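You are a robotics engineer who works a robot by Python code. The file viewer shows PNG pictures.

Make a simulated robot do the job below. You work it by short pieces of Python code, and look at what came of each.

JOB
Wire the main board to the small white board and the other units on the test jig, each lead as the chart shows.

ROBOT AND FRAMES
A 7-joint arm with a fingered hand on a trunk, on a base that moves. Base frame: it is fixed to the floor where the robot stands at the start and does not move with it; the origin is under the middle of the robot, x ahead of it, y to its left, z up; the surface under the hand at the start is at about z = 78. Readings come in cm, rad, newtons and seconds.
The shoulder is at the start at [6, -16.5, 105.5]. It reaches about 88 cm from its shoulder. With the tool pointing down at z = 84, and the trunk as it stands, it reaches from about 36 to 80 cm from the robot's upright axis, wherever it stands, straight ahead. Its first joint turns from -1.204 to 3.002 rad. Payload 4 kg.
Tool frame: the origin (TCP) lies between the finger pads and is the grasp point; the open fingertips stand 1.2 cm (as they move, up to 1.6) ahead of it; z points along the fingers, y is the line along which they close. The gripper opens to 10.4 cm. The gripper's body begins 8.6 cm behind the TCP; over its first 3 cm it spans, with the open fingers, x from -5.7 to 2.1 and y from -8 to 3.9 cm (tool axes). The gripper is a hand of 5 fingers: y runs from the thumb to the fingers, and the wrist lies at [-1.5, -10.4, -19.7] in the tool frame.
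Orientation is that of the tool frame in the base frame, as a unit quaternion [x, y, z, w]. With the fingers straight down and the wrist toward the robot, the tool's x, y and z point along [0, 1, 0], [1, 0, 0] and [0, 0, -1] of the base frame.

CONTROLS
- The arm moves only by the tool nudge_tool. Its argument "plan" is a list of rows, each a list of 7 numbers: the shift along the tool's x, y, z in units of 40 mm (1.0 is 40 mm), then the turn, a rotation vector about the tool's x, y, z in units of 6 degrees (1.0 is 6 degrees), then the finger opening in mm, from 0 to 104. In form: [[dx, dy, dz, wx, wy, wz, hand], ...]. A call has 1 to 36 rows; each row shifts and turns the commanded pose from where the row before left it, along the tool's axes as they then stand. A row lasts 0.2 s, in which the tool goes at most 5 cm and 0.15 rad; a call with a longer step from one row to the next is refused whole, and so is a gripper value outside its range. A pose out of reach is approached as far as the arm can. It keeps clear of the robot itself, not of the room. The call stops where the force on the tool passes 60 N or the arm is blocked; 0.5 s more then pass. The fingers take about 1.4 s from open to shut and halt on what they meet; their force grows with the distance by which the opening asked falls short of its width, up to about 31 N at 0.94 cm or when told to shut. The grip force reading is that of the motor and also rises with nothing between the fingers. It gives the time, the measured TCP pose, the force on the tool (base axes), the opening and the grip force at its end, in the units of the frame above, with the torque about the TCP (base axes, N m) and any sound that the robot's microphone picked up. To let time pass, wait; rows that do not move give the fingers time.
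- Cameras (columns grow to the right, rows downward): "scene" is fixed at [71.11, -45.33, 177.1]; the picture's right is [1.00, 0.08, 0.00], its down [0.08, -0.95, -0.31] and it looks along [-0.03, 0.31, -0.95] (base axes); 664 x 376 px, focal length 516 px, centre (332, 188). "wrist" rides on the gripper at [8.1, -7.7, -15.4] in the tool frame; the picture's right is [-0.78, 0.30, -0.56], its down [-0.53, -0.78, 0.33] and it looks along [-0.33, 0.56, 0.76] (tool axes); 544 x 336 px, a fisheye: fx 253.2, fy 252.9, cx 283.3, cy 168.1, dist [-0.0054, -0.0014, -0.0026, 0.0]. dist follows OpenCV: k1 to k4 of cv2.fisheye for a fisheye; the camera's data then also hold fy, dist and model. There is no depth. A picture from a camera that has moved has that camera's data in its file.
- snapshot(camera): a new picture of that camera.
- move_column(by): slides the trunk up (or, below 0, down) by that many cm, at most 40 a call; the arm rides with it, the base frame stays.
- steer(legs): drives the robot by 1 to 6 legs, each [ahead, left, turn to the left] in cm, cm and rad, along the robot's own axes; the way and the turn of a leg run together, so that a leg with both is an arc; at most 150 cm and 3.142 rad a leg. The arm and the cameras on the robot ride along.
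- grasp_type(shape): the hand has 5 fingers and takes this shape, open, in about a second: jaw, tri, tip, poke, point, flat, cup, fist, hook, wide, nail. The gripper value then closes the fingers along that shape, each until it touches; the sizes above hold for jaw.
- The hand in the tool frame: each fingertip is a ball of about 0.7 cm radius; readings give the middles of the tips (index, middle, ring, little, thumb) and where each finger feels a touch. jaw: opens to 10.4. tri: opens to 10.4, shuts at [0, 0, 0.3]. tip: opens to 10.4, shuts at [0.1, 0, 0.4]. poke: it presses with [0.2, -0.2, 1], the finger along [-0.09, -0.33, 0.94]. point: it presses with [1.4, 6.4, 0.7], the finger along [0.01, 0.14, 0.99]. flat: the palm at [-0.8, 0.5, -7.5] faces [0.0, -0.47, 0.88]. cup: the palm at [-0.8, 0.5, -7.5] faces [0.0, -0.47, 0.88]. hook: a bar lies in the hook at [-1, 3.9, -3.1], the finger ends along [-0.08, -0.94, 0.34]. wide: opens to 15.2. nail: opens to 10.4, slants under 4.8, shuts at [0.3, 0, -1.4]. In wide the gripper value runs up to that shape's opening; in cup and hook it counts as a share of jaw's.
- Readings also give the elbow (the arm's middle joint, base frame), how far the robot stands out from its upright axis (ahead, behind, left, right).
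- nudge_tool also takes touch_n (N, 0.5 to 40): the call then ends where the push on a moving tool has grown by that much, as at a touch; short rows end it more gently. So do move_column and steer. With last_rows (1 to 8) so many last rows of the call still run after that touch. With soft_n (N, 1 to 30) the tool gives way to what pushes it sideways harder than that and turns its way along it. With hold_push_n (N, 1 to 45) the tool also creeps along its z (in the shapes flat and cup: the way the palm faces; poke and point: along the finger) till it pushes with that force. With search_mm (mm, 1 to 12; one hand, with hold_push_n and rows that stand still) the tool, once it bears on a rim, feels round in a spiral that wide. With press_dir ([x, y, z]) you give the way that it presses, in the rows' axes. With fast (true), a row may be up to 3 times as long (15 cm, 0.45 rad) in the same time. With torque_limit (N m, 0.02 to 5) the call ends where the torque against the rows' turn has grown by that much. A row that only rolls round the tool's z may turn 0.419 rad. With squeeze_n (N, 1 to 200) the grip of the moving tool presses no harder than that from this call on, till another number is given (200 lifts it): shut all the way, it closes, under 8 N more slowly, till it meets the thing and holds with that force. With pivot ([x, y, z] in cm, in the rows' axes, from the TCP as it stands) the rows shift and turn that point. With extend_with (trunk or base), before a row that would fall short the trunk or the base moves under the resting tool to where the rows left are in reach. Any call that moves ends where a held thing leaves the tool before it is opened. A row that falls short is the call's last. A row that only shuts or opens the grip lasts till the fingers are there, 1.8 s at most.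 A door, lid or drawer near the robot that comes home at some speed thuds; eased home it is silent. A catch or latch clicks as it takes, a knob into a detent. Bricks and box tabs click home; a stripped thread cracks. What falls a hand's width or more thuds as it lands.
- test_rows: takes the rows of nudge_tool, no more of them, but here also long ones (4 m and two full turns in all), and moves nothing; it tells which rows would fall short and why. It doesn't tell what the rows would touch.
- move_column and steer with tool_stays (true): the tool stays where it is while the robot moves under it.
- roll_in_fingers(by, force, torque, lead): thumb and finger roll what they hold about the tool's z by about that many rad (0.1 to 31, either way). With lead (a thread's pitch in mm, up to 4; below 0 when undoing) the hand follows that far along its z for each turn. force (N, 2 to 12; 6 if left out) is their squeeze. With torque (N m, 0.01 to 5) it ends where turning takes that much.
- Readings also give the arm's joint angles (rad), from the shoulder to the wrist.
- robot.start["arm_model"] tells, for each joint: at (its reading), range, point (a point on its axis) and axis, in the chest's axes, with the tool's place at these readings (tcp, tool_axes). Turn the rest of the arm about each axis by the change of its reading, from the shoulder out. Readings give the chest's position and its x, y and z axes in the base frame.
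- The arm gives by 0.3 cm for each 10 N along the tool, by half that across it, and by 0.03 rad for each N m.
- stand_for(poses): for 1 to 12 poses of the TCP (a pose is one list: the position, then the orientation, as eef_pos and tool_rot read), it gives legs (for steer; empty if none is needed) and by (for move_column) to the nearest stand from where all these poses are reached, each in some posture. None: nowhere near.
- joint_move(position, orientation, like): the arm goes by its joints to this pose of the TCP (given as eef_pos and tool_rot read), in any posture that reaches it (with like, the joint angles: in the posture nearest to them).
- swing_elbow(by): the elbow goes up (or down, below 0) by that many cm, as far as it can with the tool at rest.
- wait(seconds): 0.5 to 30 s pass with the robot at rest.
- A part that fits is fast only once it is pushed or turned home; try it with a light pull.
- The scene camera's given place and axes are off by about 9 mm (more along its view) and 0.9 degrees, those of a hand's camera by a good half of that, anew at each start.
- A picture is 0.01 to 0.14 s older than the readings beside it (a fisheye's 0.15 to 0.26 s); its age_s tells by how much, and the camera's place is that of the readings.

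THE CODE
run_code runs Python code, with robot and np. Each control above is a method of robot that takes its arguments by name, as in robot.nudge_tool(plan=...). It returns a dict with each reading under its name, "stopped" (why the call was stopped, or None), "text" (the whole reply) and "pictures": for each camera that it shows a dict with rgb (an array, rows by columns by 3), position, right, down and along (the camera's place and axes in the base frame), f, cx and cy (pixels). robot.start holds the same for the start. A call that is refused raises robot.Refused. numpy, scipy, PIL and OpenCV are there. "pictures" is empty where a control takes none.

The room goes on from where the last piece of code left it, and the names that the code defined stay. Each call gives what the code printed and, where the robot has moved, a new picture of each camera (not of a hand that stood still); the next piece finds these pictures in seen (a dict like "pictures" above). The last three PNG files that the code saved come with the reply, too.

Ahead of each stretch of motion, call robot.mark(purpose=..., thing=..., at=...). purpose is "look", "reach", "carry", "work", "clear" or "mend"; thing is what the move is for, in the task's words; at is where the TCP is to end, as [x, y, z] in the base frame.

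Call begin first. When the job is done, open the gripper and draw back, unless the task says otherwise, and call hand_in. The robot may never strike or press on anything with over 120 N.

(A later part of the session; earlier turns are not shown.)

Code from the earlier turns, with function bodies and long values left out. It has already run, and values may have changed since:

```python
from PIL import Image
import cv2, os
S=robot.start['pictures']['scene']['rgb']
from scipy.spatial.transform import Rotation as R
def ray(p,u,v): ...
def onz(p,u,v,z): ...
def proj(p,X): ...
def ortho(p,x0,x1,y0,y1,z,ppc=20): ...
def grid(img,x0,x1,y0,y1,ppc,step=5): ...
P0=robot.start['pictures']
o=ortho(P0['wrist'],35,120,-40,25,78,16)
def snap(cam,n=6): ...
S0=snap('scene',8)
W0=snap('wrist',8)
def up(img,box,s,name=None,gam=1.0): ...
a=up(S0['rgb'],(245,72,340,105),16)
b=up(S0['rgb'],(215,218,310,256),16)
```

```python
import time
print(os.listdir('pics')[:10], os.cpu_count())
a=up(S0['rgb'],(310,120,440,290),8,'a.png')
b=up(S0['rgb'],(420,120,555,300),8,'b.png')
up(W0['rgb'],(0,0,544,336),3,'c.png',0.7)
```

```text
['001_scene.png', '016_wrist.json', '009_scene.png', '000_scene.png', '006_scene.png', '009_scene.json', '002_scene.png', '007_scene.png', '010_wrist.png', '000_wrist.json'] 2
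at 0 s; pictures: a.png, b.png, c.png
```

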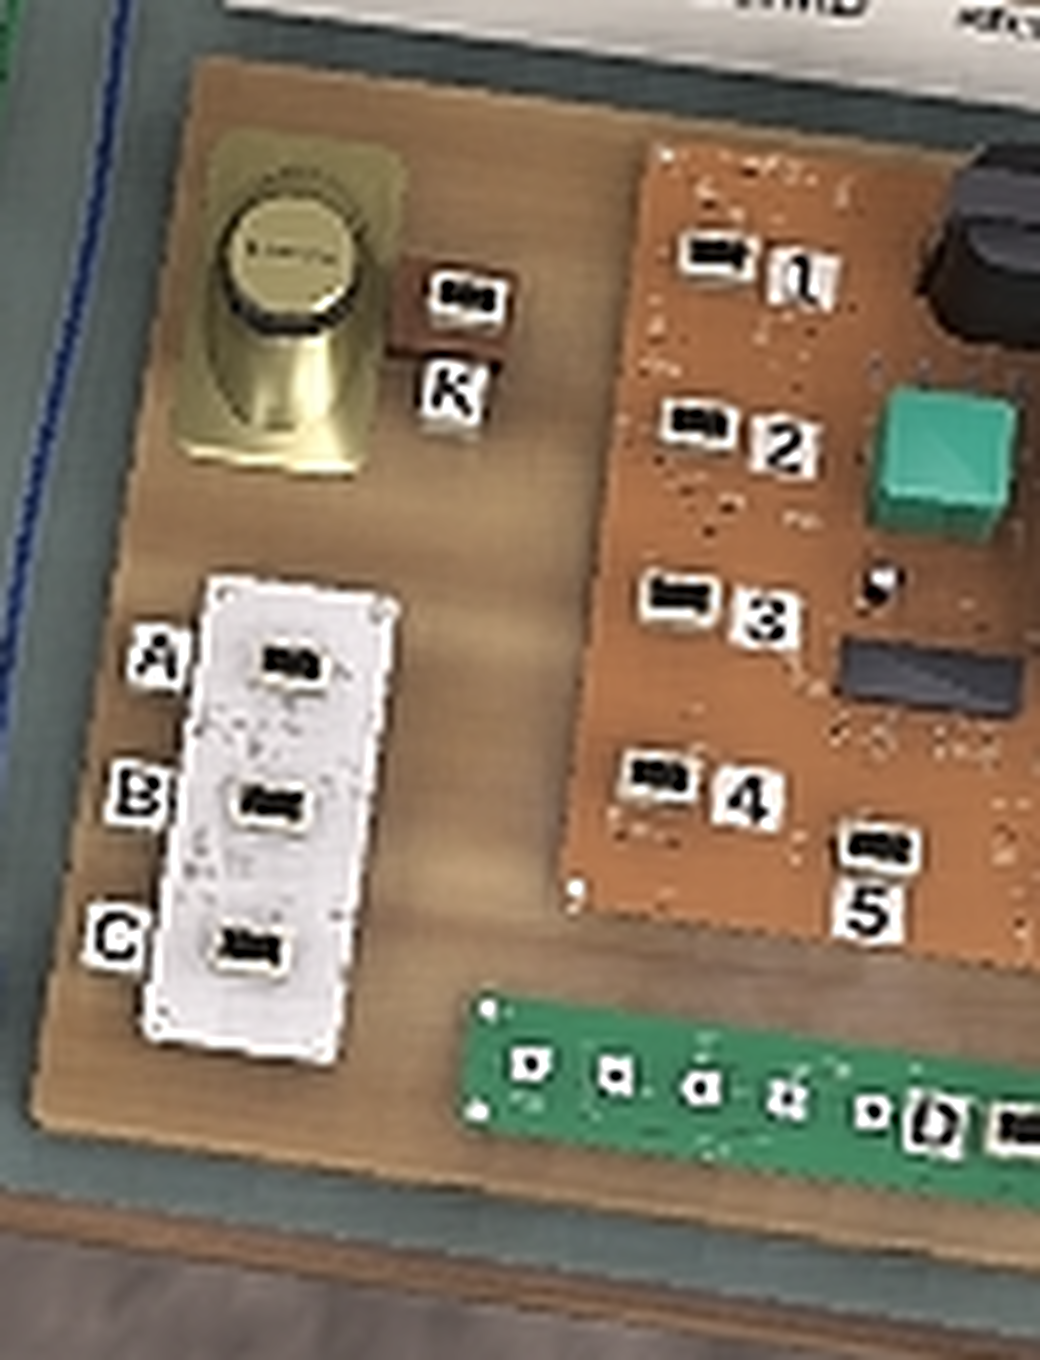

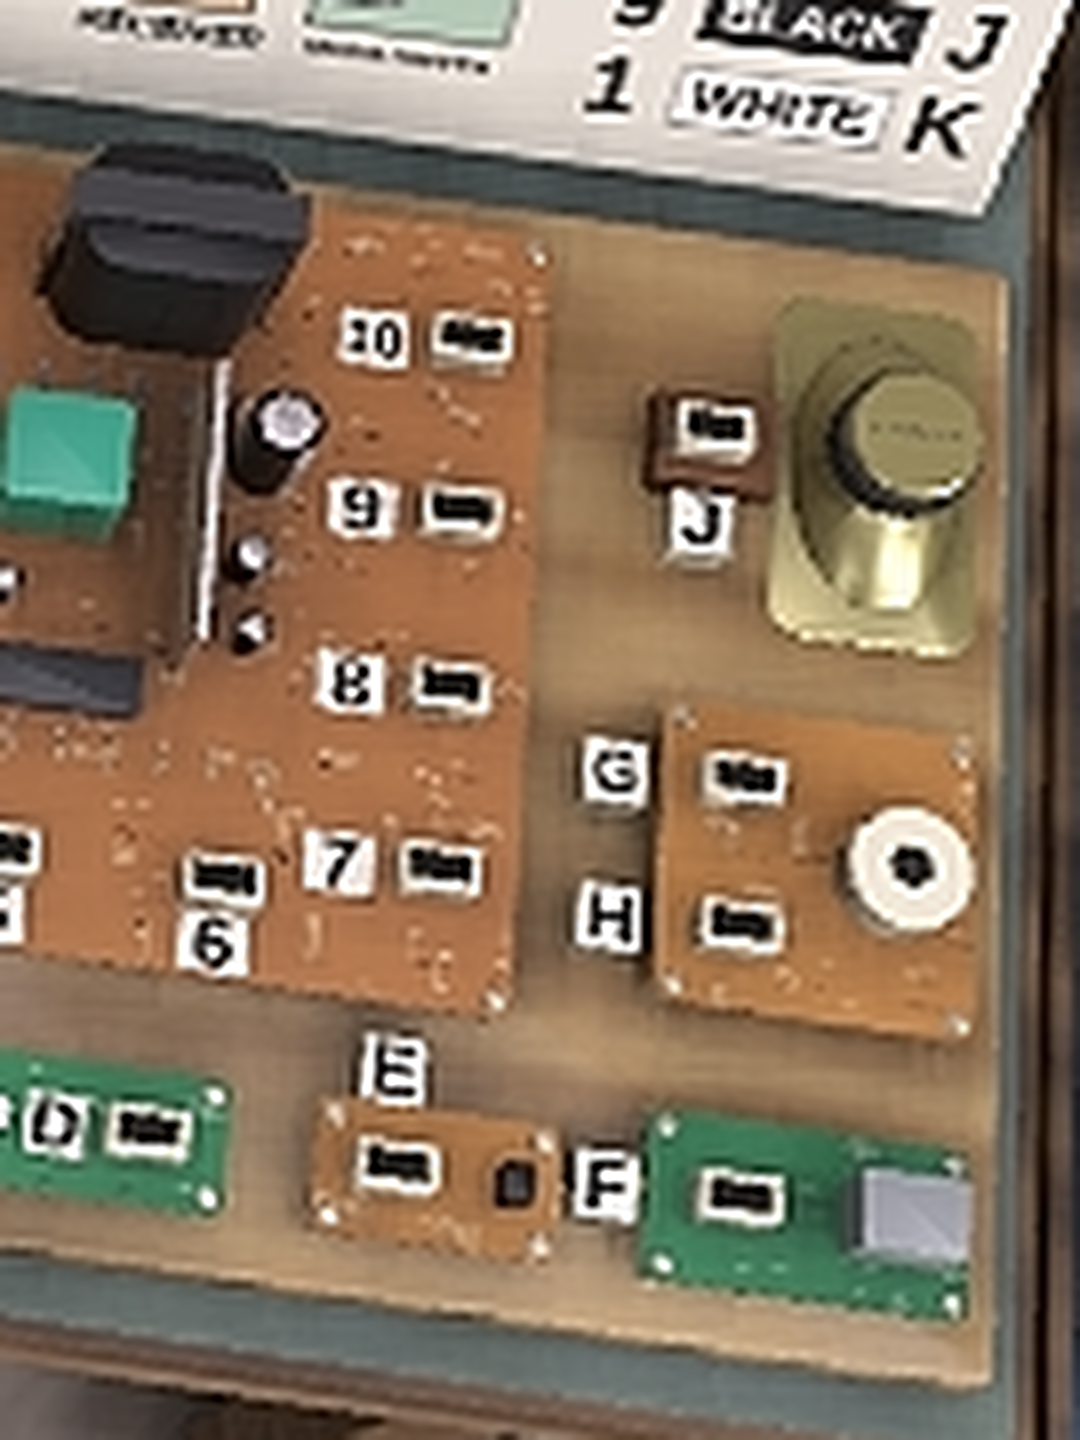

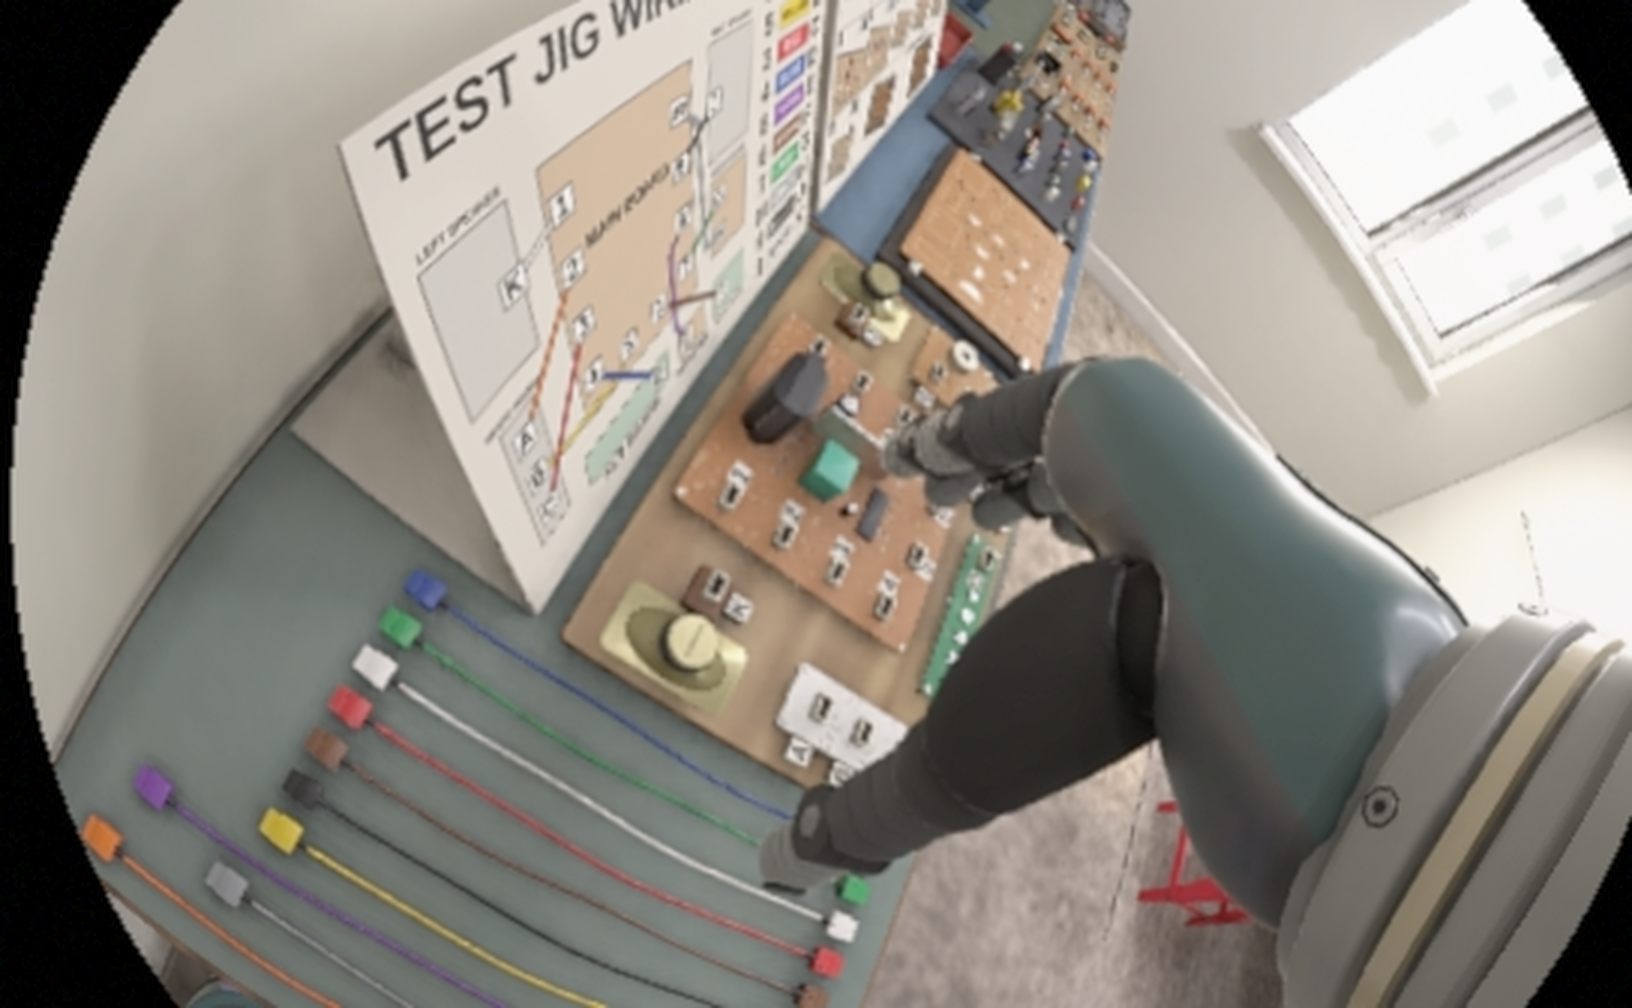

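```python
def ortho(p,x0,x1,y0,y1,z,ppc=20,gam=1):
    xs=np.arange(x0,x1,1/ppc); ys=np.arange(y1,y0,-1/ppc)
    X,Y=np.meshgrid(xs,ys); P=np.stack([X,Y,np.full_like(X,z)],-1)
    uv=proj(p,P).astype(np.float32)
    o=cv2.remap(p['rgb'],uv[...,0],uv[...,1],cv2.INTER_CUBIC)
    if gam!=1: o=(255*(o/255.)**gam).astype(np.uint8)
    return o
a=grid(ortho(W0,-60,260,-260,40,0,2,0.7),-60,260,-260,40,2,20)
b=grid(ortho(S0,-60,260,-260,40,0,2),-60,260,-260,40,2,20)
Image.fromarray(np.hstack([a,b])).save('a.png')
# triangulation
def tri(obs):
    A=np.zeros((3,3)); b=np.zeros(3)
    for p,u,v in obs:
        d=ray(p,u,v); M=np.eye(3)-np.outer(d,d); A+=M; b+=M@np.array(p['position'])
    X=np.linalg.solve(A,b)
    return X,[np.round(proj(p,X)-[u,v],1) for p,u,v in obs]
f=lambda x,y,x0,y0,s:((x+.5)/s-.5+x0,(y+.5)/s-.5+y0)
pts={'spkL':(f(292,255,310,120,8),f(692,638,0,0,3)),
'K':(f(468,297,310,120,8),f(717,583,0,0,3)),
'A':(f(290,662,310,120,8),f(823,706,0,0,3)),
'1':(f(717,253,310,120,8),f(735,491,0,0,3)),
'4':(f(660,775,310,120,8),f(887,603,0,0,3)),
'green':(f(950,447,310,120,8),f(838,462,0,0,3)),
'fly':(f(190,205,420,120,8),f(803,377,0,0,3)),
'cap':(f(287,420,420,120,8),f(849,402,0,0,3)),
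'spkR':(f(917,433,420,120,8),f(882,277,0,0,3)),
'neck':(f(912,866,420,120,8),f(964,355,0,0,3)),
'jigc':(f(195,55,310,120,8),f(565,636,0,0,3)),
'chart1':(f(363,145,330,0,5),f(562,205,0,0,3)),
'chartC':(f(152,493,330,0,5),f(552,511,0,0,3)),
'chartc':(f(42,603,330,0,5),f(535,612,0,0,3)),
}
for k,(s,w) in pts.items():
    X,r=tri([(S0,*s),(W0,*w)]); print(k,np.round(X,1),r)
```

```text
spkL [70.5 -6.  80.7] [array([-0.8,  0.4]), array([ 0., -1.])]
K [75.  -6.3 79.6] [array([-0.7,  0.4]), array([ 0. , -0.8])]
A [ 71.2 -16.4  79.8] [array([-1. ,  0.4]), array([ 0., -1.])]
1 [81.3 -4.7 79.9] [array([-0.3,  0.2]), array([-0. , -0.4])]
4 [ 80.5 -18.5  79.9] [array([-0.6,  0.3]), array([ 0. , -0.5])]
green [ 87.  -10.1  81.7] [array([-0.3,  0.3]), array([-0. , -0.4])]
fly [89.4 -4.4 84.1] [array([0., 0.]), array([ 0., -0.])]
cap [92.3 -9.  81.8] [array([-0.4,  0.4]), array([-0. , -0.4])]
spkR [108.1  -7.6  80.7] [array([-0.2,  0.3]), array([-0. , -0.3])]
neck [107.9 -18.4  79.8] [array([-0.4,  0.4]), array([-0. , -0.3])]
jigc [67.4  0.6 77.9] [array([-1. ,  0.5]), array([ 0. , -1.3])]
chart1 [79.1 13.1 95.7] [array([-0.3,  0.5]), array([-0.1, -0.7])]
chartC [72.3  5.2 82.1] [array([-1.5,  1.1]), array([-0.1, -2.3])]
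chartc [68.2  2.8 76.5] [array([-0.9,  0.5]), array([ 0. , -1.2])]
at 0 s; pictures: a.png
```

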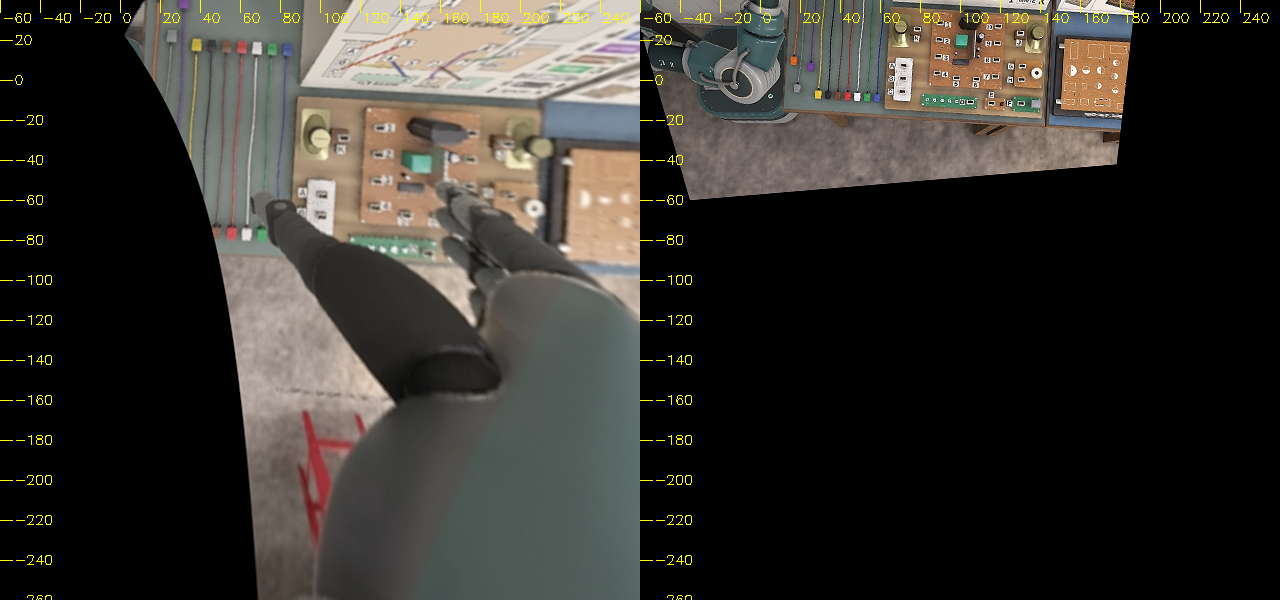

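```python
from scipy.optimize import least_squares
AM=robot.start['arm_model']
Q0=np.array(AM['at']); RNG=np.array(AM['range']); PT=np.array(AM['point']); AX=np.array(AM['axis']); AX/=np.linalg.norm(AX,axis=1)[:,None]
TCP0=np.array(AM['tcp']); TA0=R.from_matrix(np.array(AM['tool_axes']).T).as_matrix()
def rod(a,t):
    K=np.array([[0,-a[2],a[1]],[a[2],0,-a[0]],[-a[1],a[0],0]]); return np.eye(3)+np.sin(t)*K+(1-np.cos(t))*K@K
def fk(q):
    Rm=np.eye(3); t=np.zeros(3); ps=[];as_=[]
    for i in range(7):
        ps.append(Rm@PT[i]+t); as_.append(Rm@AX[i])
        Ri=rod(AX[i],q[i]-Q0[i]); ti=PT[i]-Ri@PT[i]
        t=Rm@ti+t; Rm=Rm@Ri
    return Rm@TCP0+t,Rm@TA0,np.array(ps),np.array(as_)
MID=RNG.mean(1); HALF=(RNG[:,1]-RNG[:,0])/2
def rv(M):
    c=np.clip((np.trace(M)-1)/2,-1,1); th=np.arccos(c)
    w=np.array([M[2,1]-M[1,2],M[0,2]-M[2,0],M[1,0]-M[0,1]])
    if th<1e-8: return w/2
    if th>3.1: return R.from_matrix(M).as_rotvec()
    return w*th/(2*np.sin(th))
def ik(p,Rt,q,it=60,null=0.15):
    q=q.copy()
    for k in range(it):
        P,M,ps,ax=fk(q)
        e=np.r_[(p-P)/30,rv(Rt@M.T)]
        J=np.vstack([np.cross(ax,P-ps).T/30,ax.T])
        Jp=J.T@np.linalg.inv(J@J.T+1e-3*np.eye(6))
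        u=(q-MID)/HALF
        g=-(u**5)*null*(1 if k<it-8 else 0)
        dq=Jp@e+(np.eye(7)-Jp@J)@g
        m=np.abs(dq).max()
        if m>0.4: dq*=0.4/m
        q=np.clip(q+dq,RNG[:,0],RNG[:,1])
    P,M,ps,ax=fk(q)
    err=np.linalg.norm(p-P)+30*np.linalg.norm(rv(Rt@M.T))
    return q,err,np.min(np.minimum(q-RNG[:,0],RNG[:,1]-q))
YAW=np.radians(-3.3)
EX=np.array([np.cos(YAW),np.sin(YAW),0]); EY=np.array([-np.sin(YAW),np.cos(YAW),0]); EZ=np.array([0,0,1.])
def ori(ydir,lean):
    # tool y horizontal along ydir; lean>0: hand leans to the +x_tool side
    y=np.array(ydir,float); y/=np.linalg.norm(y); z=-EZ; x=np.cross(y,z)
    l=np.radians(lean); z2=z*np.cos(l)-x*np.sin(l); x2=np.cross(y,z2)
    return np.stack([x2,y,z2],1)
def tochest(p,Rt,st):
    Rz=rod(EZ,st[2]); return Rz.T@(np.array(p)-np.array([st[0],st[1],st[3]])),Rz.T@Rt
rng=np.random.default_rng(0)
def sols(p,Rt,st,n=8):
    pc,Rc=tochest(p,Rt,st); out=[]
    for i in range(n):
        q0=np.array([rng.uniform(0,1.5),rng.uniform(0,1),rng.uniform(-1,1),1.3,rng.uniform(-2.5,2.5),rng.uniform(-1.8,1.8),rng.uniform(-2.5,2.5)])
        q,e,m=ik(pc,Rc,q0)
        if e<0.3 and not any(np.abs(q-o[0]).max()<0.5 for o in out): out.append((q,m))
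    return sorted(out,key=lambda o:-o[1])
print(np.round(fk(Q0)[2],1)); print('hand axis in tool', TA0.T@AX[6], TA0.T@(PT[6]-TCP0),TA0.T@(PT[5]-TCP0))
np.set_printoptions(precision=2,suppress=True,linewidth=160)
st=(62,-62,np.pi/2,125)
t0=time.time()
for nm,p,Rt in [('c1 near',(55,-24,78),ori(EX,45)),('c1 far',(55,9,78),ori(-EX,45)),('c1 ins1',(81,-5,81),ori(EX,-45)),('c1 insF',(103,-27,81),ori(EX,-45)),
                ('c2 near',(55,-24,78),ori(-EX,-45)),('c2 far',(55,9,78),ori(EX,-45)),('c2 left',(70,-20,78),ori(EY,-45)),('c2 ins1',(81,-5,81),ori(-EX,45)),('c2 insF',(103,-27,81),ori(-EX,45))]:
    print(nm)
    for q,m in sols(p,Rt,st,12)[:3]: print('   ',q,round(m,2))
print(time.time()-t0)
```

```text
[[  5.7  -9.3   0. ]
 [  5.7 -16.3   0. ]
 [ 15.5 -19.1  -0.2]
 [ 38.8 -24.2   0.6]
 [ 44.1 -18.1   7.2]
 [ 51.3  -3.6  21.8]
 [ 54.6  -3.6  17.4]]
hand axis in tool [1.47795449e-05 6.01869488e-01 7.98594465e-01] [ -1.50034551  -7.12807934 -15.3344432 ] [ -1.50251878 -10.44487372 -19.72209295]
c1 near
    [ 1.06 -0.31 -1.96  0.5  -1.48  2.01 -0.87] 0.0
c1 far
    [ 1.15  0.14 -1.92  0.79 -0.91  0.03  1.4 ] 0.54
    [ 0.87  0.13 -1.19  0.79 -1.88  0.32  1.69] 0.54
    [ 1.16  0.13 -1.96  0.79 -0.29  0.02  0.83] 0.53
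c1 ins1
    [ 0.12  0.01 -0.27  1.59 -0.84 -1.31  2.24] 0.42
    [ 0.1  -0.08 -0.17  1.59  2.22  1.23 -0.97] 0.32
    [ 1.32  0.45 -2.24  1.59 -2.61  1.55  0.41] 0.25
c1 insF
    [-0.5  -0.01  0.45  2.07 -0.36 -0.79  1.73] 0.39
    [-0.61  0.3   0.25  2.07  2.69  0.93 -0.99] 0.17
    [-0.36  1.24 -0.64  2.07  2.82  1.36  0.04] 0.05
c2 near
    [ 1.04  0.29 -1.78  1.05 -0.76  1.12  2.22] 0.69
    [ 0.71  0.25 -1.09  1.05  1.74 -1.42 -0.75] 0.58
    [ 0.49  0.04 -0.52  1.05  1.21 -1.74 -0.78] 0.27
c2 far
c2 left
    [ 0.11  0.93 -0.89  1.86  0.32 -0.25  1.44] 0.66
    [-0.14  0.71 -0.47  1.86  0.83 -0.43  0.68] 0.66
    [-0.27  0.16  0.05  1.86  0.91 -0.91  0.06] 0.56
c2 ins1
    [ 0.15  0.57 -0.24  1.58 -1.92  0.81  1.31] 0.93
    [ 0.24  0.75 -0.51  1.58  1.35 -0.61 -1.74] 0.93
    [ 1.08  1.   -1.8   1.58  0.32  0.05 -0.13] 0.76
c2 insF
    [ 0.08  1.6  -1.16  1.65  0.48  0.63 -0.53] 0.86
    [-0.56  0.63  0.56  1.65 -1.38  1.16  0.68] 0.59
    [-0.47  0.51  0.65  1.65  1.63 -1.3  -2.44] 0.56
3.4323556423187256
at 0 s; pictures: none, as the robot has not moved
```

```python
LOG=[]
def show(r,keys=('t','stopped','eef_pos','tool_rot','wrist_force','wrist_torque','finger_gap','grip_force','joint angles')):
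    global LAST
    LAST=r; LOG.append({k:v for k,v in r.items() if k!='pictures'})
    print({k:r.get(k) for k in keys})
robot.mark(purpose='reach',thing='first lead (pinch shape for its plug)',at=[62.7,-2.5,107.2])
r=robot.grasp_type(shape='tip'); LAST=r; print(r['text'])
S=snap('scene',3); W=snap('wrist',6)
up(S['rgb'],(230,0,380,120),7,'a.png',0.7)
up(W['rgb'],(220,80,500,336),4,'b.png',0.6)
```

```text
t: 0.9
eef_pos: [62.7, -2.52, 107.29]
tool_rot: [0.706, 0.708, 0.0, -0.002]
wrist_force: [0.3, -0.4, -0.3]
wrist_torque: [-0.01, 0.04, 0.04]
finger_gap: 10.32
grip_force: 0.1
shape: tip
fingertips: [[0.09, 5.84, 0.34], [-0.87, -0.36, -4.2], [-2.5, -0.82, -5.03], [-3.62, -1.08, -5.47], [-0.01, -5.98, 0.16]]
joint angles: [1.545, 0.276, -0.82, 1.445, 0.815, -1.908, 0.78]
elbow: [39.03, -24.64, 106.14]
trunk travel left (down, up): [-55.0, 36.0]
robot x, y, heading: [0.07, 0.06, -0.0]
stands out: [69.3, 24.0, 24.0, 32.4]
chest position: [0.32, -0.23, 105.44]
chest axes: [[1.0, 0.0, -0.0032], [0.0, 1.0, 0.0016], [0.0032, -0.0016, 1.0]]
at 1 s; pictures: scene, wrist, a.png, b.png
```

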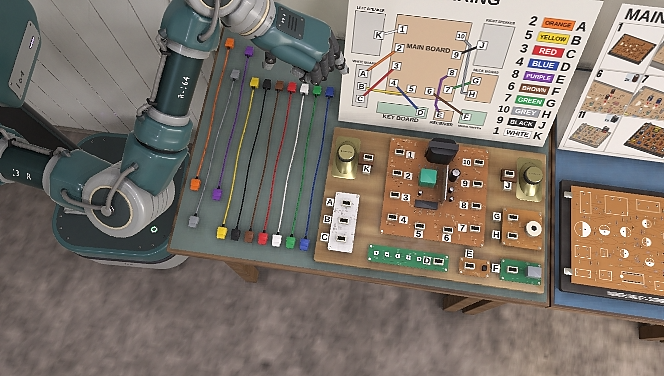

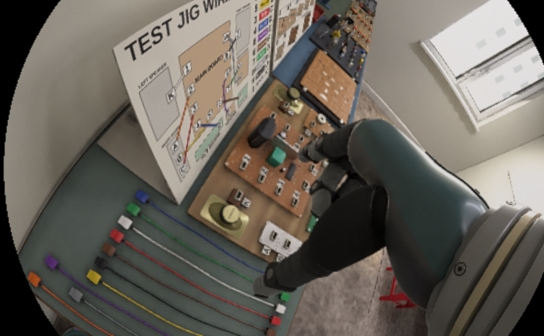

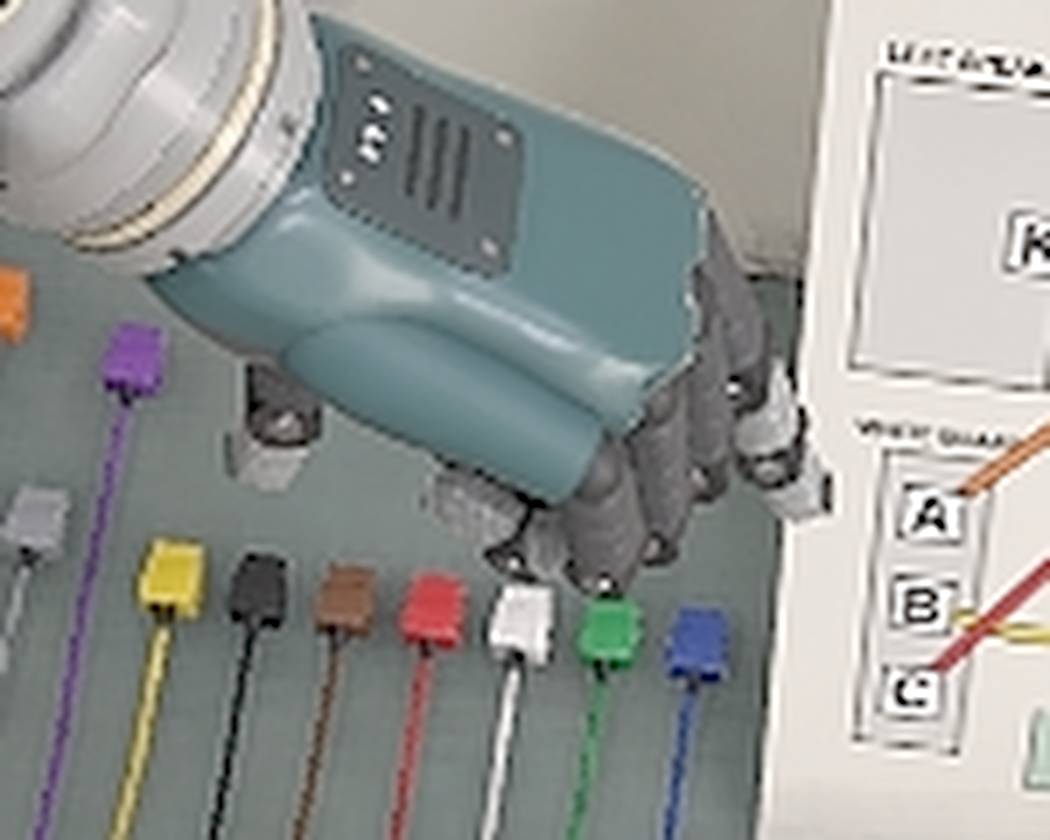

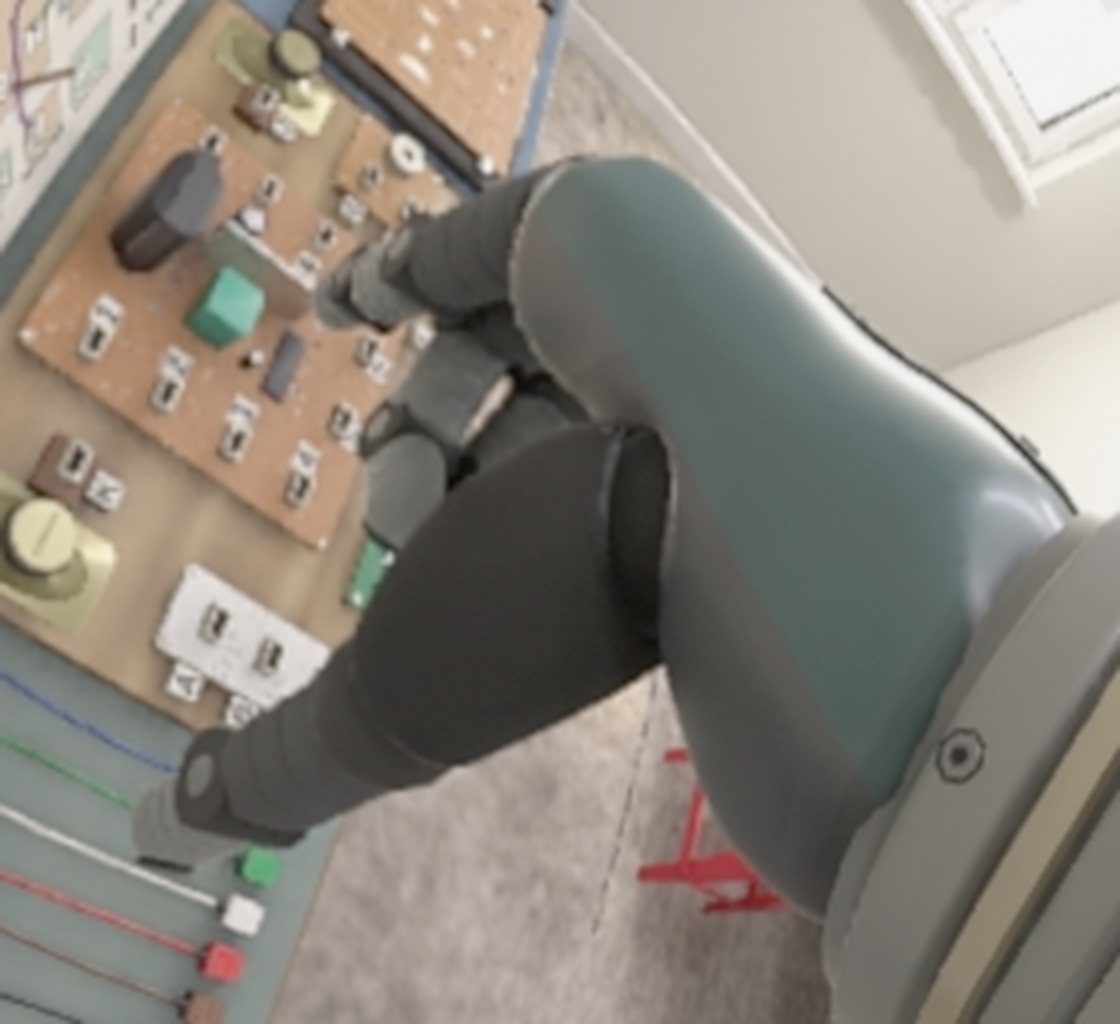

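```python
KK=np.array([[[0,-a[2],a[1]],[a[2],0,-a[0]],[-a[1],a[0],0]] for a in AX]); KK2=KK@KK
def fkb(q):
    n=len(q); Rm=np.tile(np.eye(3),(n,1,1)); t=np.zeros((n,3)); ps=np.zeros((n,7,3)); ax=np.zeros((n,7,3))
    for i in range(7):
        ps[:,i]=Rm@PT[i]+t; ax[:,i]=Rm@AX[i]
        d=(q[:,i]-Q0[i])[:,None,None]
        Ri=np.eye(3)+np.sin(d)*KK[i]+(1-np.cos(d))*KK2[i]; ti=PT[i]-Ri@PT[i]
        t=np.einsum('nij,nj->ni',Rm,ti)+t; Rm=Rm@Ri
    return Rm@TCP0+t,Rm@TA0,ps,ax
def ikb(p,Rt,q,it=50,null=0.15):
    q=q.copy()
    for k in range(it):
        P,M,ps,ax=fkb(q)
        e=np.c_[(p-P)/30,R.from_matrix(Rt@M.transpose(0,2,1)).as_rotvec()]
        J=np.concatenate([np.cross(ax,P[:,None]-ps).transpose(0,2,1)/30,ax.transpose(0,2,1)],1)
        u=(q-MID)/HALF; g=-(u**5)*null*(1 if k<it-8 else 0)
        rhs=e-np.einsum('nij,nj->ni',J,g)
        dq=g+np.einsum('nji,nj->ni',J,np.linalg.solve(J@J.transpose(0,2,1)+1e-3*np.eye(6),rhs[...,None])[...,0])
        m=np.abs(dq).max(1,keepdims=True); dq*=np.minimum(1,0.4/np.maximum(m,1e-9))
        q=np.clip(q+dq,RNG[:,0],RNG[:,1])
    P,M,ps,ax=fkb(q)
    err=np.linalg.norm(p-P,axis=1)+30*R.from_matrix(Rt@M.transpose(0,2,1)).magnitude()
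    return q,err,np.minimum(q-RNG[:,0],RNG[:,1]-q).min(1)
def seeds(n):
    return np.c_[rng.uniform(0,1.5,n),rng.uniform(0,1,n),rng.uniform(-1.5,.5,n),np.full(n,1.3),rng.uniform(-2.5,2.5,n),rng.uniform(-1.8,1.8,n),rng.uniform(-2.5,2.5,n)]
def margins(poses,stands,k=5):
    P=[];Rr=[]
    for st in stands:
        for p,Rt in poses:
            a,b=tochest(p,Rt,st); P+= [a]*k; Rr+=[b]*k
    q,e,m=ikb(np.array(P),np.array(Rr),seeds(len(P)))
    m=np.where(e<0.3,m,-1)
    return m.reshape(len(stands),len(poses),k).max(2)
poses={'far1':((64,9,78),ori(-EX,50)),'far1o':((42,19,78),ori(-EX,50)),'near1':((63,-24,78),ori(EX,50)),'near1g':((41,-22,78),ori(EX,50)),
'near2':((63,-24,78),ori(-EX,-40)),'near2g':((41,-22,78),ori(-EX,-40)),
'F1_K':((75,-6,81),ori(EX,-40)),'F1_C':((71,-24,81),ori(EX,-40)),'F1_J':((103,-8,81),ori(EX,-40)),'F1_F':((103,-27,81),ori(EX,-40)),
'B1_2':((81,-9,81),ori(-EX,-40)),'B1_F':((103,-27,81),ori(-EX,-40)),'F2_C':((71,-24,81),ori(-EX,50)),'F2_J':((103,-8,81),ori(-EX,50)),
'nx1':((65,-18,78),ori(-EY,45)),'px1':((85,-18,80),ori(EY,45))}
print('                      ',' '.join('%6s'%k for k in poses))
stands=[(x,y,np.radians(h),z) for h in (45,70,90,115) for x in (40,55,70) for y in (-58,) for z in (115,132)]
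t0=time.time(); M=margins(list(poses.values()),stands,6)
for st,m in zip(stands,M): print('%4d %4d %4d %4d    '%(st[0],st[1],round(np.degrees(st[2])),st[3]),' '.join('%6.2f'%v if v>=0 else '     -' for v in m))
print(time.time()-t0)
```

```text
far1  far1o  near1 near1g  near2 near2g   F1_K   F1_C   F1_J   F1_F   B1_2   B1_F   F2_C   F2_J    nx1    px1
  40  -58   45  115          -      -      -      -   0.13   0.06   0.50   0.36   0.56   0.66      -      -   0.62      -   0.00   0.73
  40  -58   45  132          -      -      -      -      -      -   0.29   0.44      -   0.50      -      -   1.03      -      -   0.73
  55  -58   45  115       0.01      -      -      -   0.24      -   0.15   0.34   0.72   0.50      -      -   0.37   0.67   0.21   0.46
  55  -58   45  132          -      -      -      -      -      -   0.16   0.41   0.29   0.69      -      -   0.83      -      -   0.56
  70  -58   45  115          -      -      -      -      -      -      -   0.13   0.49   0.29      -   0.18   0.33   0.74      -   0.17
  70  -58   45  132          -      -      -      -      -      -      -   0.22   0.27   0.49      -      -   0.71   0.59      -   0.28
  40  -58   70  115       0.77      -      -      -   0.42   0.58   0.56   0.16   1.04   0.69      -      -   0.42      -   0.27   0.52
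  40  -58   70  132          -      -   0.13      -   0.42   0.37   0.66   0.50   0.74   0.91      -      -   0.88      -      -   0.89
  55  -58   70  115       0.64      -   0.03      -   0.57   0.26   0.29   0.24   0.69   0.30      -   0.02   0.17   1.06   0.47   0.42
  55  -58   70  132       0.09      -      -      -   0.56      -   0.31   0.44   0.61   0.60      -      -   0.66   0.39   0.46   0.69
  70  -58   70  115       0.36      -      -      -   0.49      -   0.19   0.12   0.45   0.10   0.24   0.40   0.15   0.88   0.53   0.34
  70  -58   70  132          -      -      -      -   0.27      -   0.14   0.23   0.51   0.44      -   0.31   0.65   1.13   0.30   0.45
  40  -58   90  115       1.21   0.73   0.12   0.09   0.42   0.59   0.52   0.03   0.70   0.64      -      -   0.34      -   0.35   0.37
  40  -58   90  132       0.60      -   0.21   0.05   0.61   0.67   0.63   0.49   0.96   0.50      -      -   0.81      -   0.43   0.83
  55  -58   90  115       1.07   0.38   0.15      -   0.69   0.61   0.33   0.11   0.49   0.22   0.24   0.10   0.06   1.09   0.51   0.22
  55  -58   90  132       0.83      -   0.15      -   0.78   0.47   0.56   0.57   0.79   0.30      -      -   0.58   0.71   0.54   0.66
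  70  -58   90  115       0.82      -   0.04      -   0.60   0.27   0.29   0.18   0.42      -   0.39   0.45   0.02   0.72   0.84   0.32
  70  -58   90  132       0.56      -      -      -   0.60      -   0.30   0.24   0.42   0.49      -   0.56   0.55   1.18   0.76   0.46
  40  -58  115  115       1.01   1.20   0.17   0.18   0.81   0.69   0.37      -   0.78   0.57      -      -   0.38      -   0.62   0.30
  40  -58  115  132       0.90   0.55   0.33   0.24   0.67   0.79   0.58   0.35   0.88   0.44      -      -   0.43      -   0.61   0.34
  55  -58  115  115       0.83   0.95   0.19   0.13   0.65   0.80   0.31      -   0.55   0.24   0.34   0.14   0.03   0.74   0.75   0.10
  55  -58  115  132       1.14   0.09   0.33      -   0.81   0.78   0.44   0.44   0.58   0.73      -      -   0.55   0.70   0.81   0.57
  70  -58  115  115       0.84   0.56   0.21      -   0.66   0.71   0.22   0.17   0.30      -   0.40   0.34      -   0.67   0.70   0.16
  70  -58  115  132       1.11      -   0.20      -   0.94   0.60   0.33   0.23   0.50   0.21   0.48   0.74   0.47   0.80   0.91   0.44
1.2403249740600586
at 1 s; pictures: none, as the robot has not moved
```

```python
VIEWS=[]
def keep(name,n=6):
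    W=snap('wrist',n); W['name']=name; W['tcp']=np.array(LAST['eef_pos']); W['rot']=np.array(LAST['tool_rot']); W['tips']=np.array(LAST['fingertips']); VIEWS.append(W); return W
W0['name']='start'; W0['tcp']=np.array(robot.start['eef_pos']); W0['rot']=np.array(robot.start['tool_rot']); W0['tips']=np.array(robot.start['fingertips']); VIEWS.append(W0)
def twist(cur,goal):
    th=goal[2]-cur[2]; D=rod(EZ,-cur[2]-th/2)@np.array([goal[0]-cur[0],goal[1]-cur[1],0])
    k=1 if abs(th)<1e-6 else (th/2)/np.sin(th/2)
    return [float(D[0]*k),float(D[1]*k),float(th)]
robot.mark(purpose='reach',thing='leads on the bench (drive to its front)',at=[49,2,126])
r=robot.move_column(by=19); show(r)
keep('up')
r=robot.steer(legs=[[0,-32,0],twist((0,-32,0),(27,-68,0.87))]); show(r); print(r['robot x, y, heading'],r['stands out'])
W=keep('drive1')
```

```text
{'t': 3.8, 'stopped': None, 'eef_pos': [62.7, -2.5, 126.15], 'tool_rot': [0.706, 0.708, -0.001, -0.003], 'wrist_force': [0.1, -0.2, -0.4], 'wrist_torque': [0.01, -0.03, 0.02], 'finger_gap': 10.39, 'grip_force': 0.1, 'joint angles': [1.531, 0.274, -0.812, 1.452, 0.805, -1.909, 0.778]}
{'t': 9.3, 'stopped': None, 'eef_pos': [69.99, -22.76, 126.15], 'tool_rot': [0.353, 0.936, -0.001, 0.0], 'wrist_force': [-0.6, 0.1, 0.0], 'wrist_torque': [-0.01, 0.02, 0.03], 'finger_gap': 10.39, 'grip_force': 0.0, 'joint angles': [1.532, 0.272, -0.813, 1.452, 0.805, -1.913, 0.78]}
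[26.49, -68.36, 0.85] [69.3, 24.0, 24.0, 32.2]
at 9 s; pictures: scene, wrist
```

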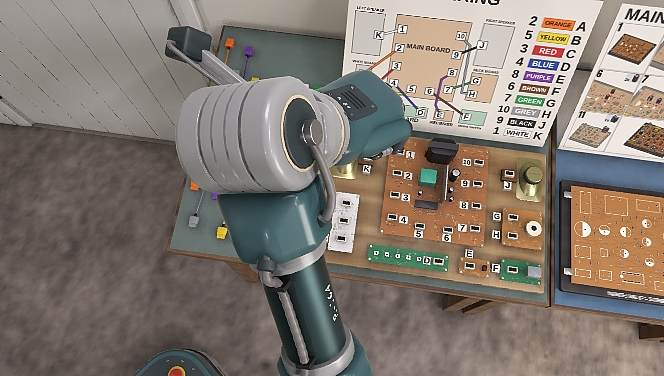

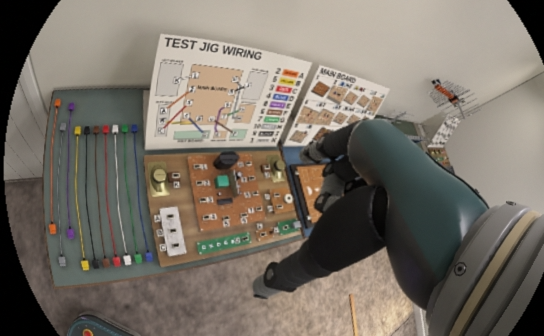

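```python
print(onz(W,351,295,0),onz(W,356,335,0))
a=grid(ortho(W,-20,220,-200,20,0,4,0.7),-20,220,-200,20,4,20)
Image.fromarray(a).save('a.png')
```

```text
[201.4  -99.44   0.  ] [ 194.46 -135.66    0.  ]
at 9 s; pictures: a.png
```

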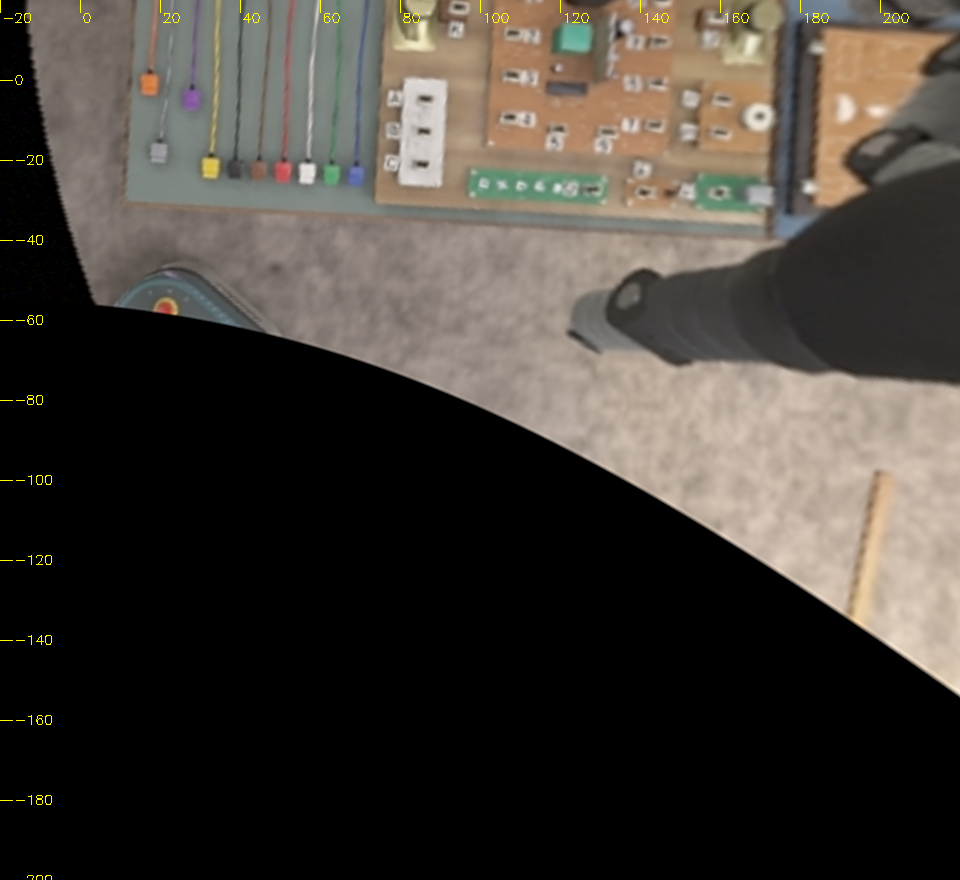

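```python
cur=LAST['robot x, y, heading']
r=robot.steer(legs=[twist(cur,(56,-59,1.745))]); show(r); print(r['robot x, y, heading'],r['stands out'],r['chest position'],r['chest axes'])
W=keep('drive2')
```

```text
{'t': 12.4, 'stopped': None, 'eef_pos': [47.69, 3.3, 126.16], 'tool_rot': [-0.09, 0.996, -0.002, -0.002], 'wrist_force': [-0.5, 0.7, 0.6], 'wrist_torque': [0.01, 0.0, -0.02], 'finger_gap': 10.39, 'grip_force': 0.0, 'joint angles': [1.532, 0.274, -0.812, 1.452, 0.805, -1.911, 0.778]}
[56.7, -58.79, 1.75] [69.4, 24.0, 24.0, 32.4] [56.48, -58.27, 124.84] [[-0.1786, 0.9839, -0.0034], [-0.9839, -0.1786, 0.0017], [0.0011, 0.0037, 1.0]]
at 12 s; pictures: scene, wrist
```

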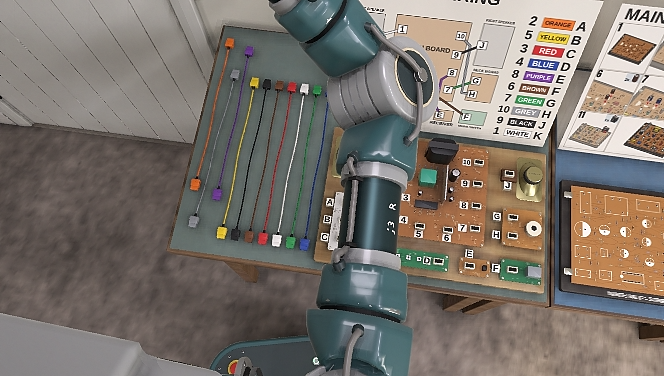

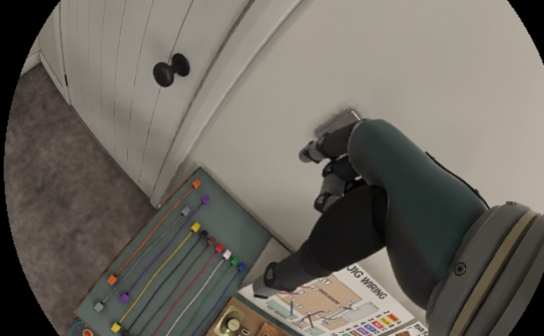

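```python
from scipy.spatial.transform import Slerp
def pose(r=None):
    r=r or LAST
    return np.array(r['eef_pos'],float),R.from_quat(r['tool_rot']).as_matrix()
GRIP=104.
def dense(wps,start,blend=True):
    # wps: list of (p,R,grip); returns finely sampled, corner-rounded path
    pts=[start]+list(wps); out=[]
    for a,b in zip(pts[:-1],pts[1:]):
        w=R.from_matrix(a[1].T@b[1]).as_rotvec()
        L=max(np.linalg.norm(np.array(b[0])-a[0])/0.1,np.linalg.norm(w)/0.0033,abs(b[2]-a[2])/0.5,1); n=int(np.ceil(L))
        for i in range(1,n+1):
            s=i/n; out.append((a[0]*(1-s)+np.array(b[0])*s,a[1]@R.from_rotvec(w*s).as_matrix(),a[2]*(1-s)+b[2]*s))
    return [start]+out
def torows(seq,start):
    rows=[]; p,M=start[0],start[1]
    for P,N,g in seq:
        rows.append([float(v) for v in np.r_[M.T@(P-p)/4,np.degrees(R.from_matrix(M.T@N).as_rotvec())/6,g]]); p,M=P,N
    return rows
def plan(wps,step=3.5,start=None,ease=True,rnd=25):
    # step: cm per row at full speed (rotation scaled alike)
    if start is None: start=(*pose(),GRIP)
    wps=[(np.array(w[0],float),w[1],w[2]) for w in wps]
    D=dense(wps,start); N=len(D)-1
    P=np.array([d[0] for d in D]); Q=R.from_matrix(np.array([d[1] for d in D])).as_quat(); G=np.array([d[2] for d in D])
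    for i in range(1,len(Q)):
        if Q[i]@Q[i-1]<0: Q[i]*=-1
    def at(i):
        h=int(min(rnd,i,N-i)); q=Q[i-h:i+h+1].mean(0)
        return P[i-h:i+h+1].mean(0),R.from_quat(q).as_matrix(),float(G[i])
    k=step/0.1
    n=max(1,int(np.ceil(N/k)))
    if ease and n>=2:
        n+=2; w=np.ones(n); w[0]=w[-1]=1/3.; 
        if n>3: w[1]=w[-2]=2/3.
    else: w=np.ones(n)
    idx=np.round(np.cumsum(w)/w.sum()*N).astype(int)
    seq=[at(i) for i in idx]
    return torows(seq,start),seq
def chest():
    return np.array(LAST['chest position']),np.array(LAST['chest axes']).T
def simq(seq,q=None):
    c,C=chest(); q=np.array(LAST['joint angles']) if q is None else q; out=[]
    for P,N,g in seq:
        q,e,m=ik(C.T@(P-c),C.T@N,q,it=12,null=0.1); out.append((q,e,m))
    return out
def test(rows):
    t=robot.test_rows(plan=rows)['text']; print('TEST',len(rows),t[:600])
def go(rows,**kw):
    global GRIP
    for i in range(0,len(rows),36):
        r=robot.nudge_tool(plan=rows[i:i+36],**kw); GRIP=rows[min(i+35,len(rows)-1)][6]
        if r['stopped']: break
    show(r); return r
Rg=ori(-EX,50)
rows,seq=plan([((47,-2,96),ori(-EX,30),40)],step=4)
test(rows)
for q,e,m in simq(seq)[::3]: print(q,round(e,2),round(m,2))
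rows2,seq2=plan([((47,-2,96),ori(-EX,30),40),((44.5,10,81),Rg,25),((44.5,11.3,77.6),Rg,25)],step=4); test(rows2)
print(simq(seq2)[-1])
```

```text
TEST 13 every row is in reach
fingertips at the last pose, as now bent (base frame): [[41.2, -1.7, 95.9], [47.2, -3.7, 100.6], [47.6, -2.8, 102.1], [47.7, -2.1, 103.1], [52.9, -2.4, 95.9]]
[ 1.54  0.32 -0.87  1.48  0.86 -1.85  0.78] 0.0 0.16
[ 1.45  0.48 -1.04  1.7   0.93 -1.59  0.62] 0.0 0.42
[ 1.33  0.6  -1.17  1.84  0.91 -1.3   0.36] 0.0 0.67
[ 1.21  0.68 -1.28  1.88  0.87 -1.02  0.01] 0.0 0.63
[ 1.13  0.7  -1.35  1.86  0.88 -0.85 -0.27] 0.0 0.66
TEST 19 every row is in reach
fingertips at the last pose, as now bent (base frame): [[38.8, 11.7, 77.5], [44.7, 8.2, 81.4], [45.1, 8.6, 83.1], [45.2, 8.8, 84.4], [50.5, 11.0, 77.6]]
(array([ 0.86,  0.33, -1.34,  1.01,  0.33, -0.23, -0.36]), np.float64(2.0682139690097022e-14), np.float64(0.7278176864827612))
at 12 s; pictures: scene, wrist
```

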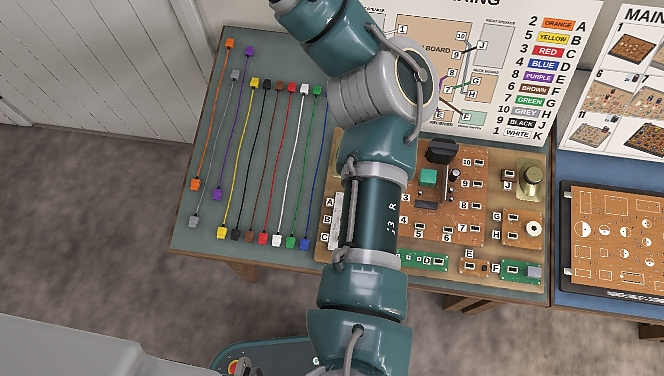

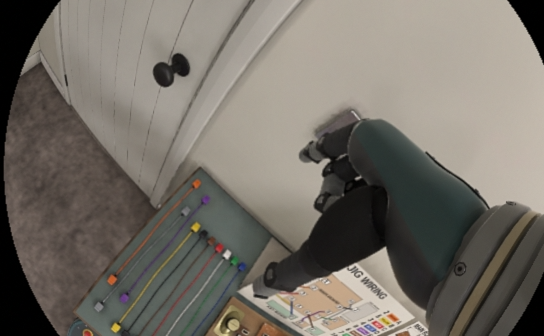

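```python
robot.mark(purpose='reach',thing='grey lead, far plug',at=[44.5,11.3,77.7])
rows,seq=plan([((45.5,4,92),ori(-EX,35),30)],step=4)
r=go(rows); print(r['fingertips'])
W=keep('g1'); up(W['rgb'],(60,40,420,336),4,'a.png',0.7)
```

```text
{'t': 15.9, 'stopped': None, 'eef_pos': [45.49, 3.94, 92.17], 'tool_rot': [-0.655, 0.693, 0.207, 0.22], 'wrist_force': [0.2, 0.4, -0.5], 'wrist_torque': [0.0, -0.03, 0.0], 'finger_gap': 2.75, 'grip_force': 0.0, 'joint angles': [1.0, 0.571, -1.236, 1.62, 0.791, -0.778, -0.456]}
[[0.05, 2.05, 0.42], [-0.93, -0.42, -4.7], [-2.53, -0.64, -5.64], [-3.62, -0.81, -6.2], [0.06, -2.31, 0.32]]
at 16 s; pictures: scene, wrist, a.png
```

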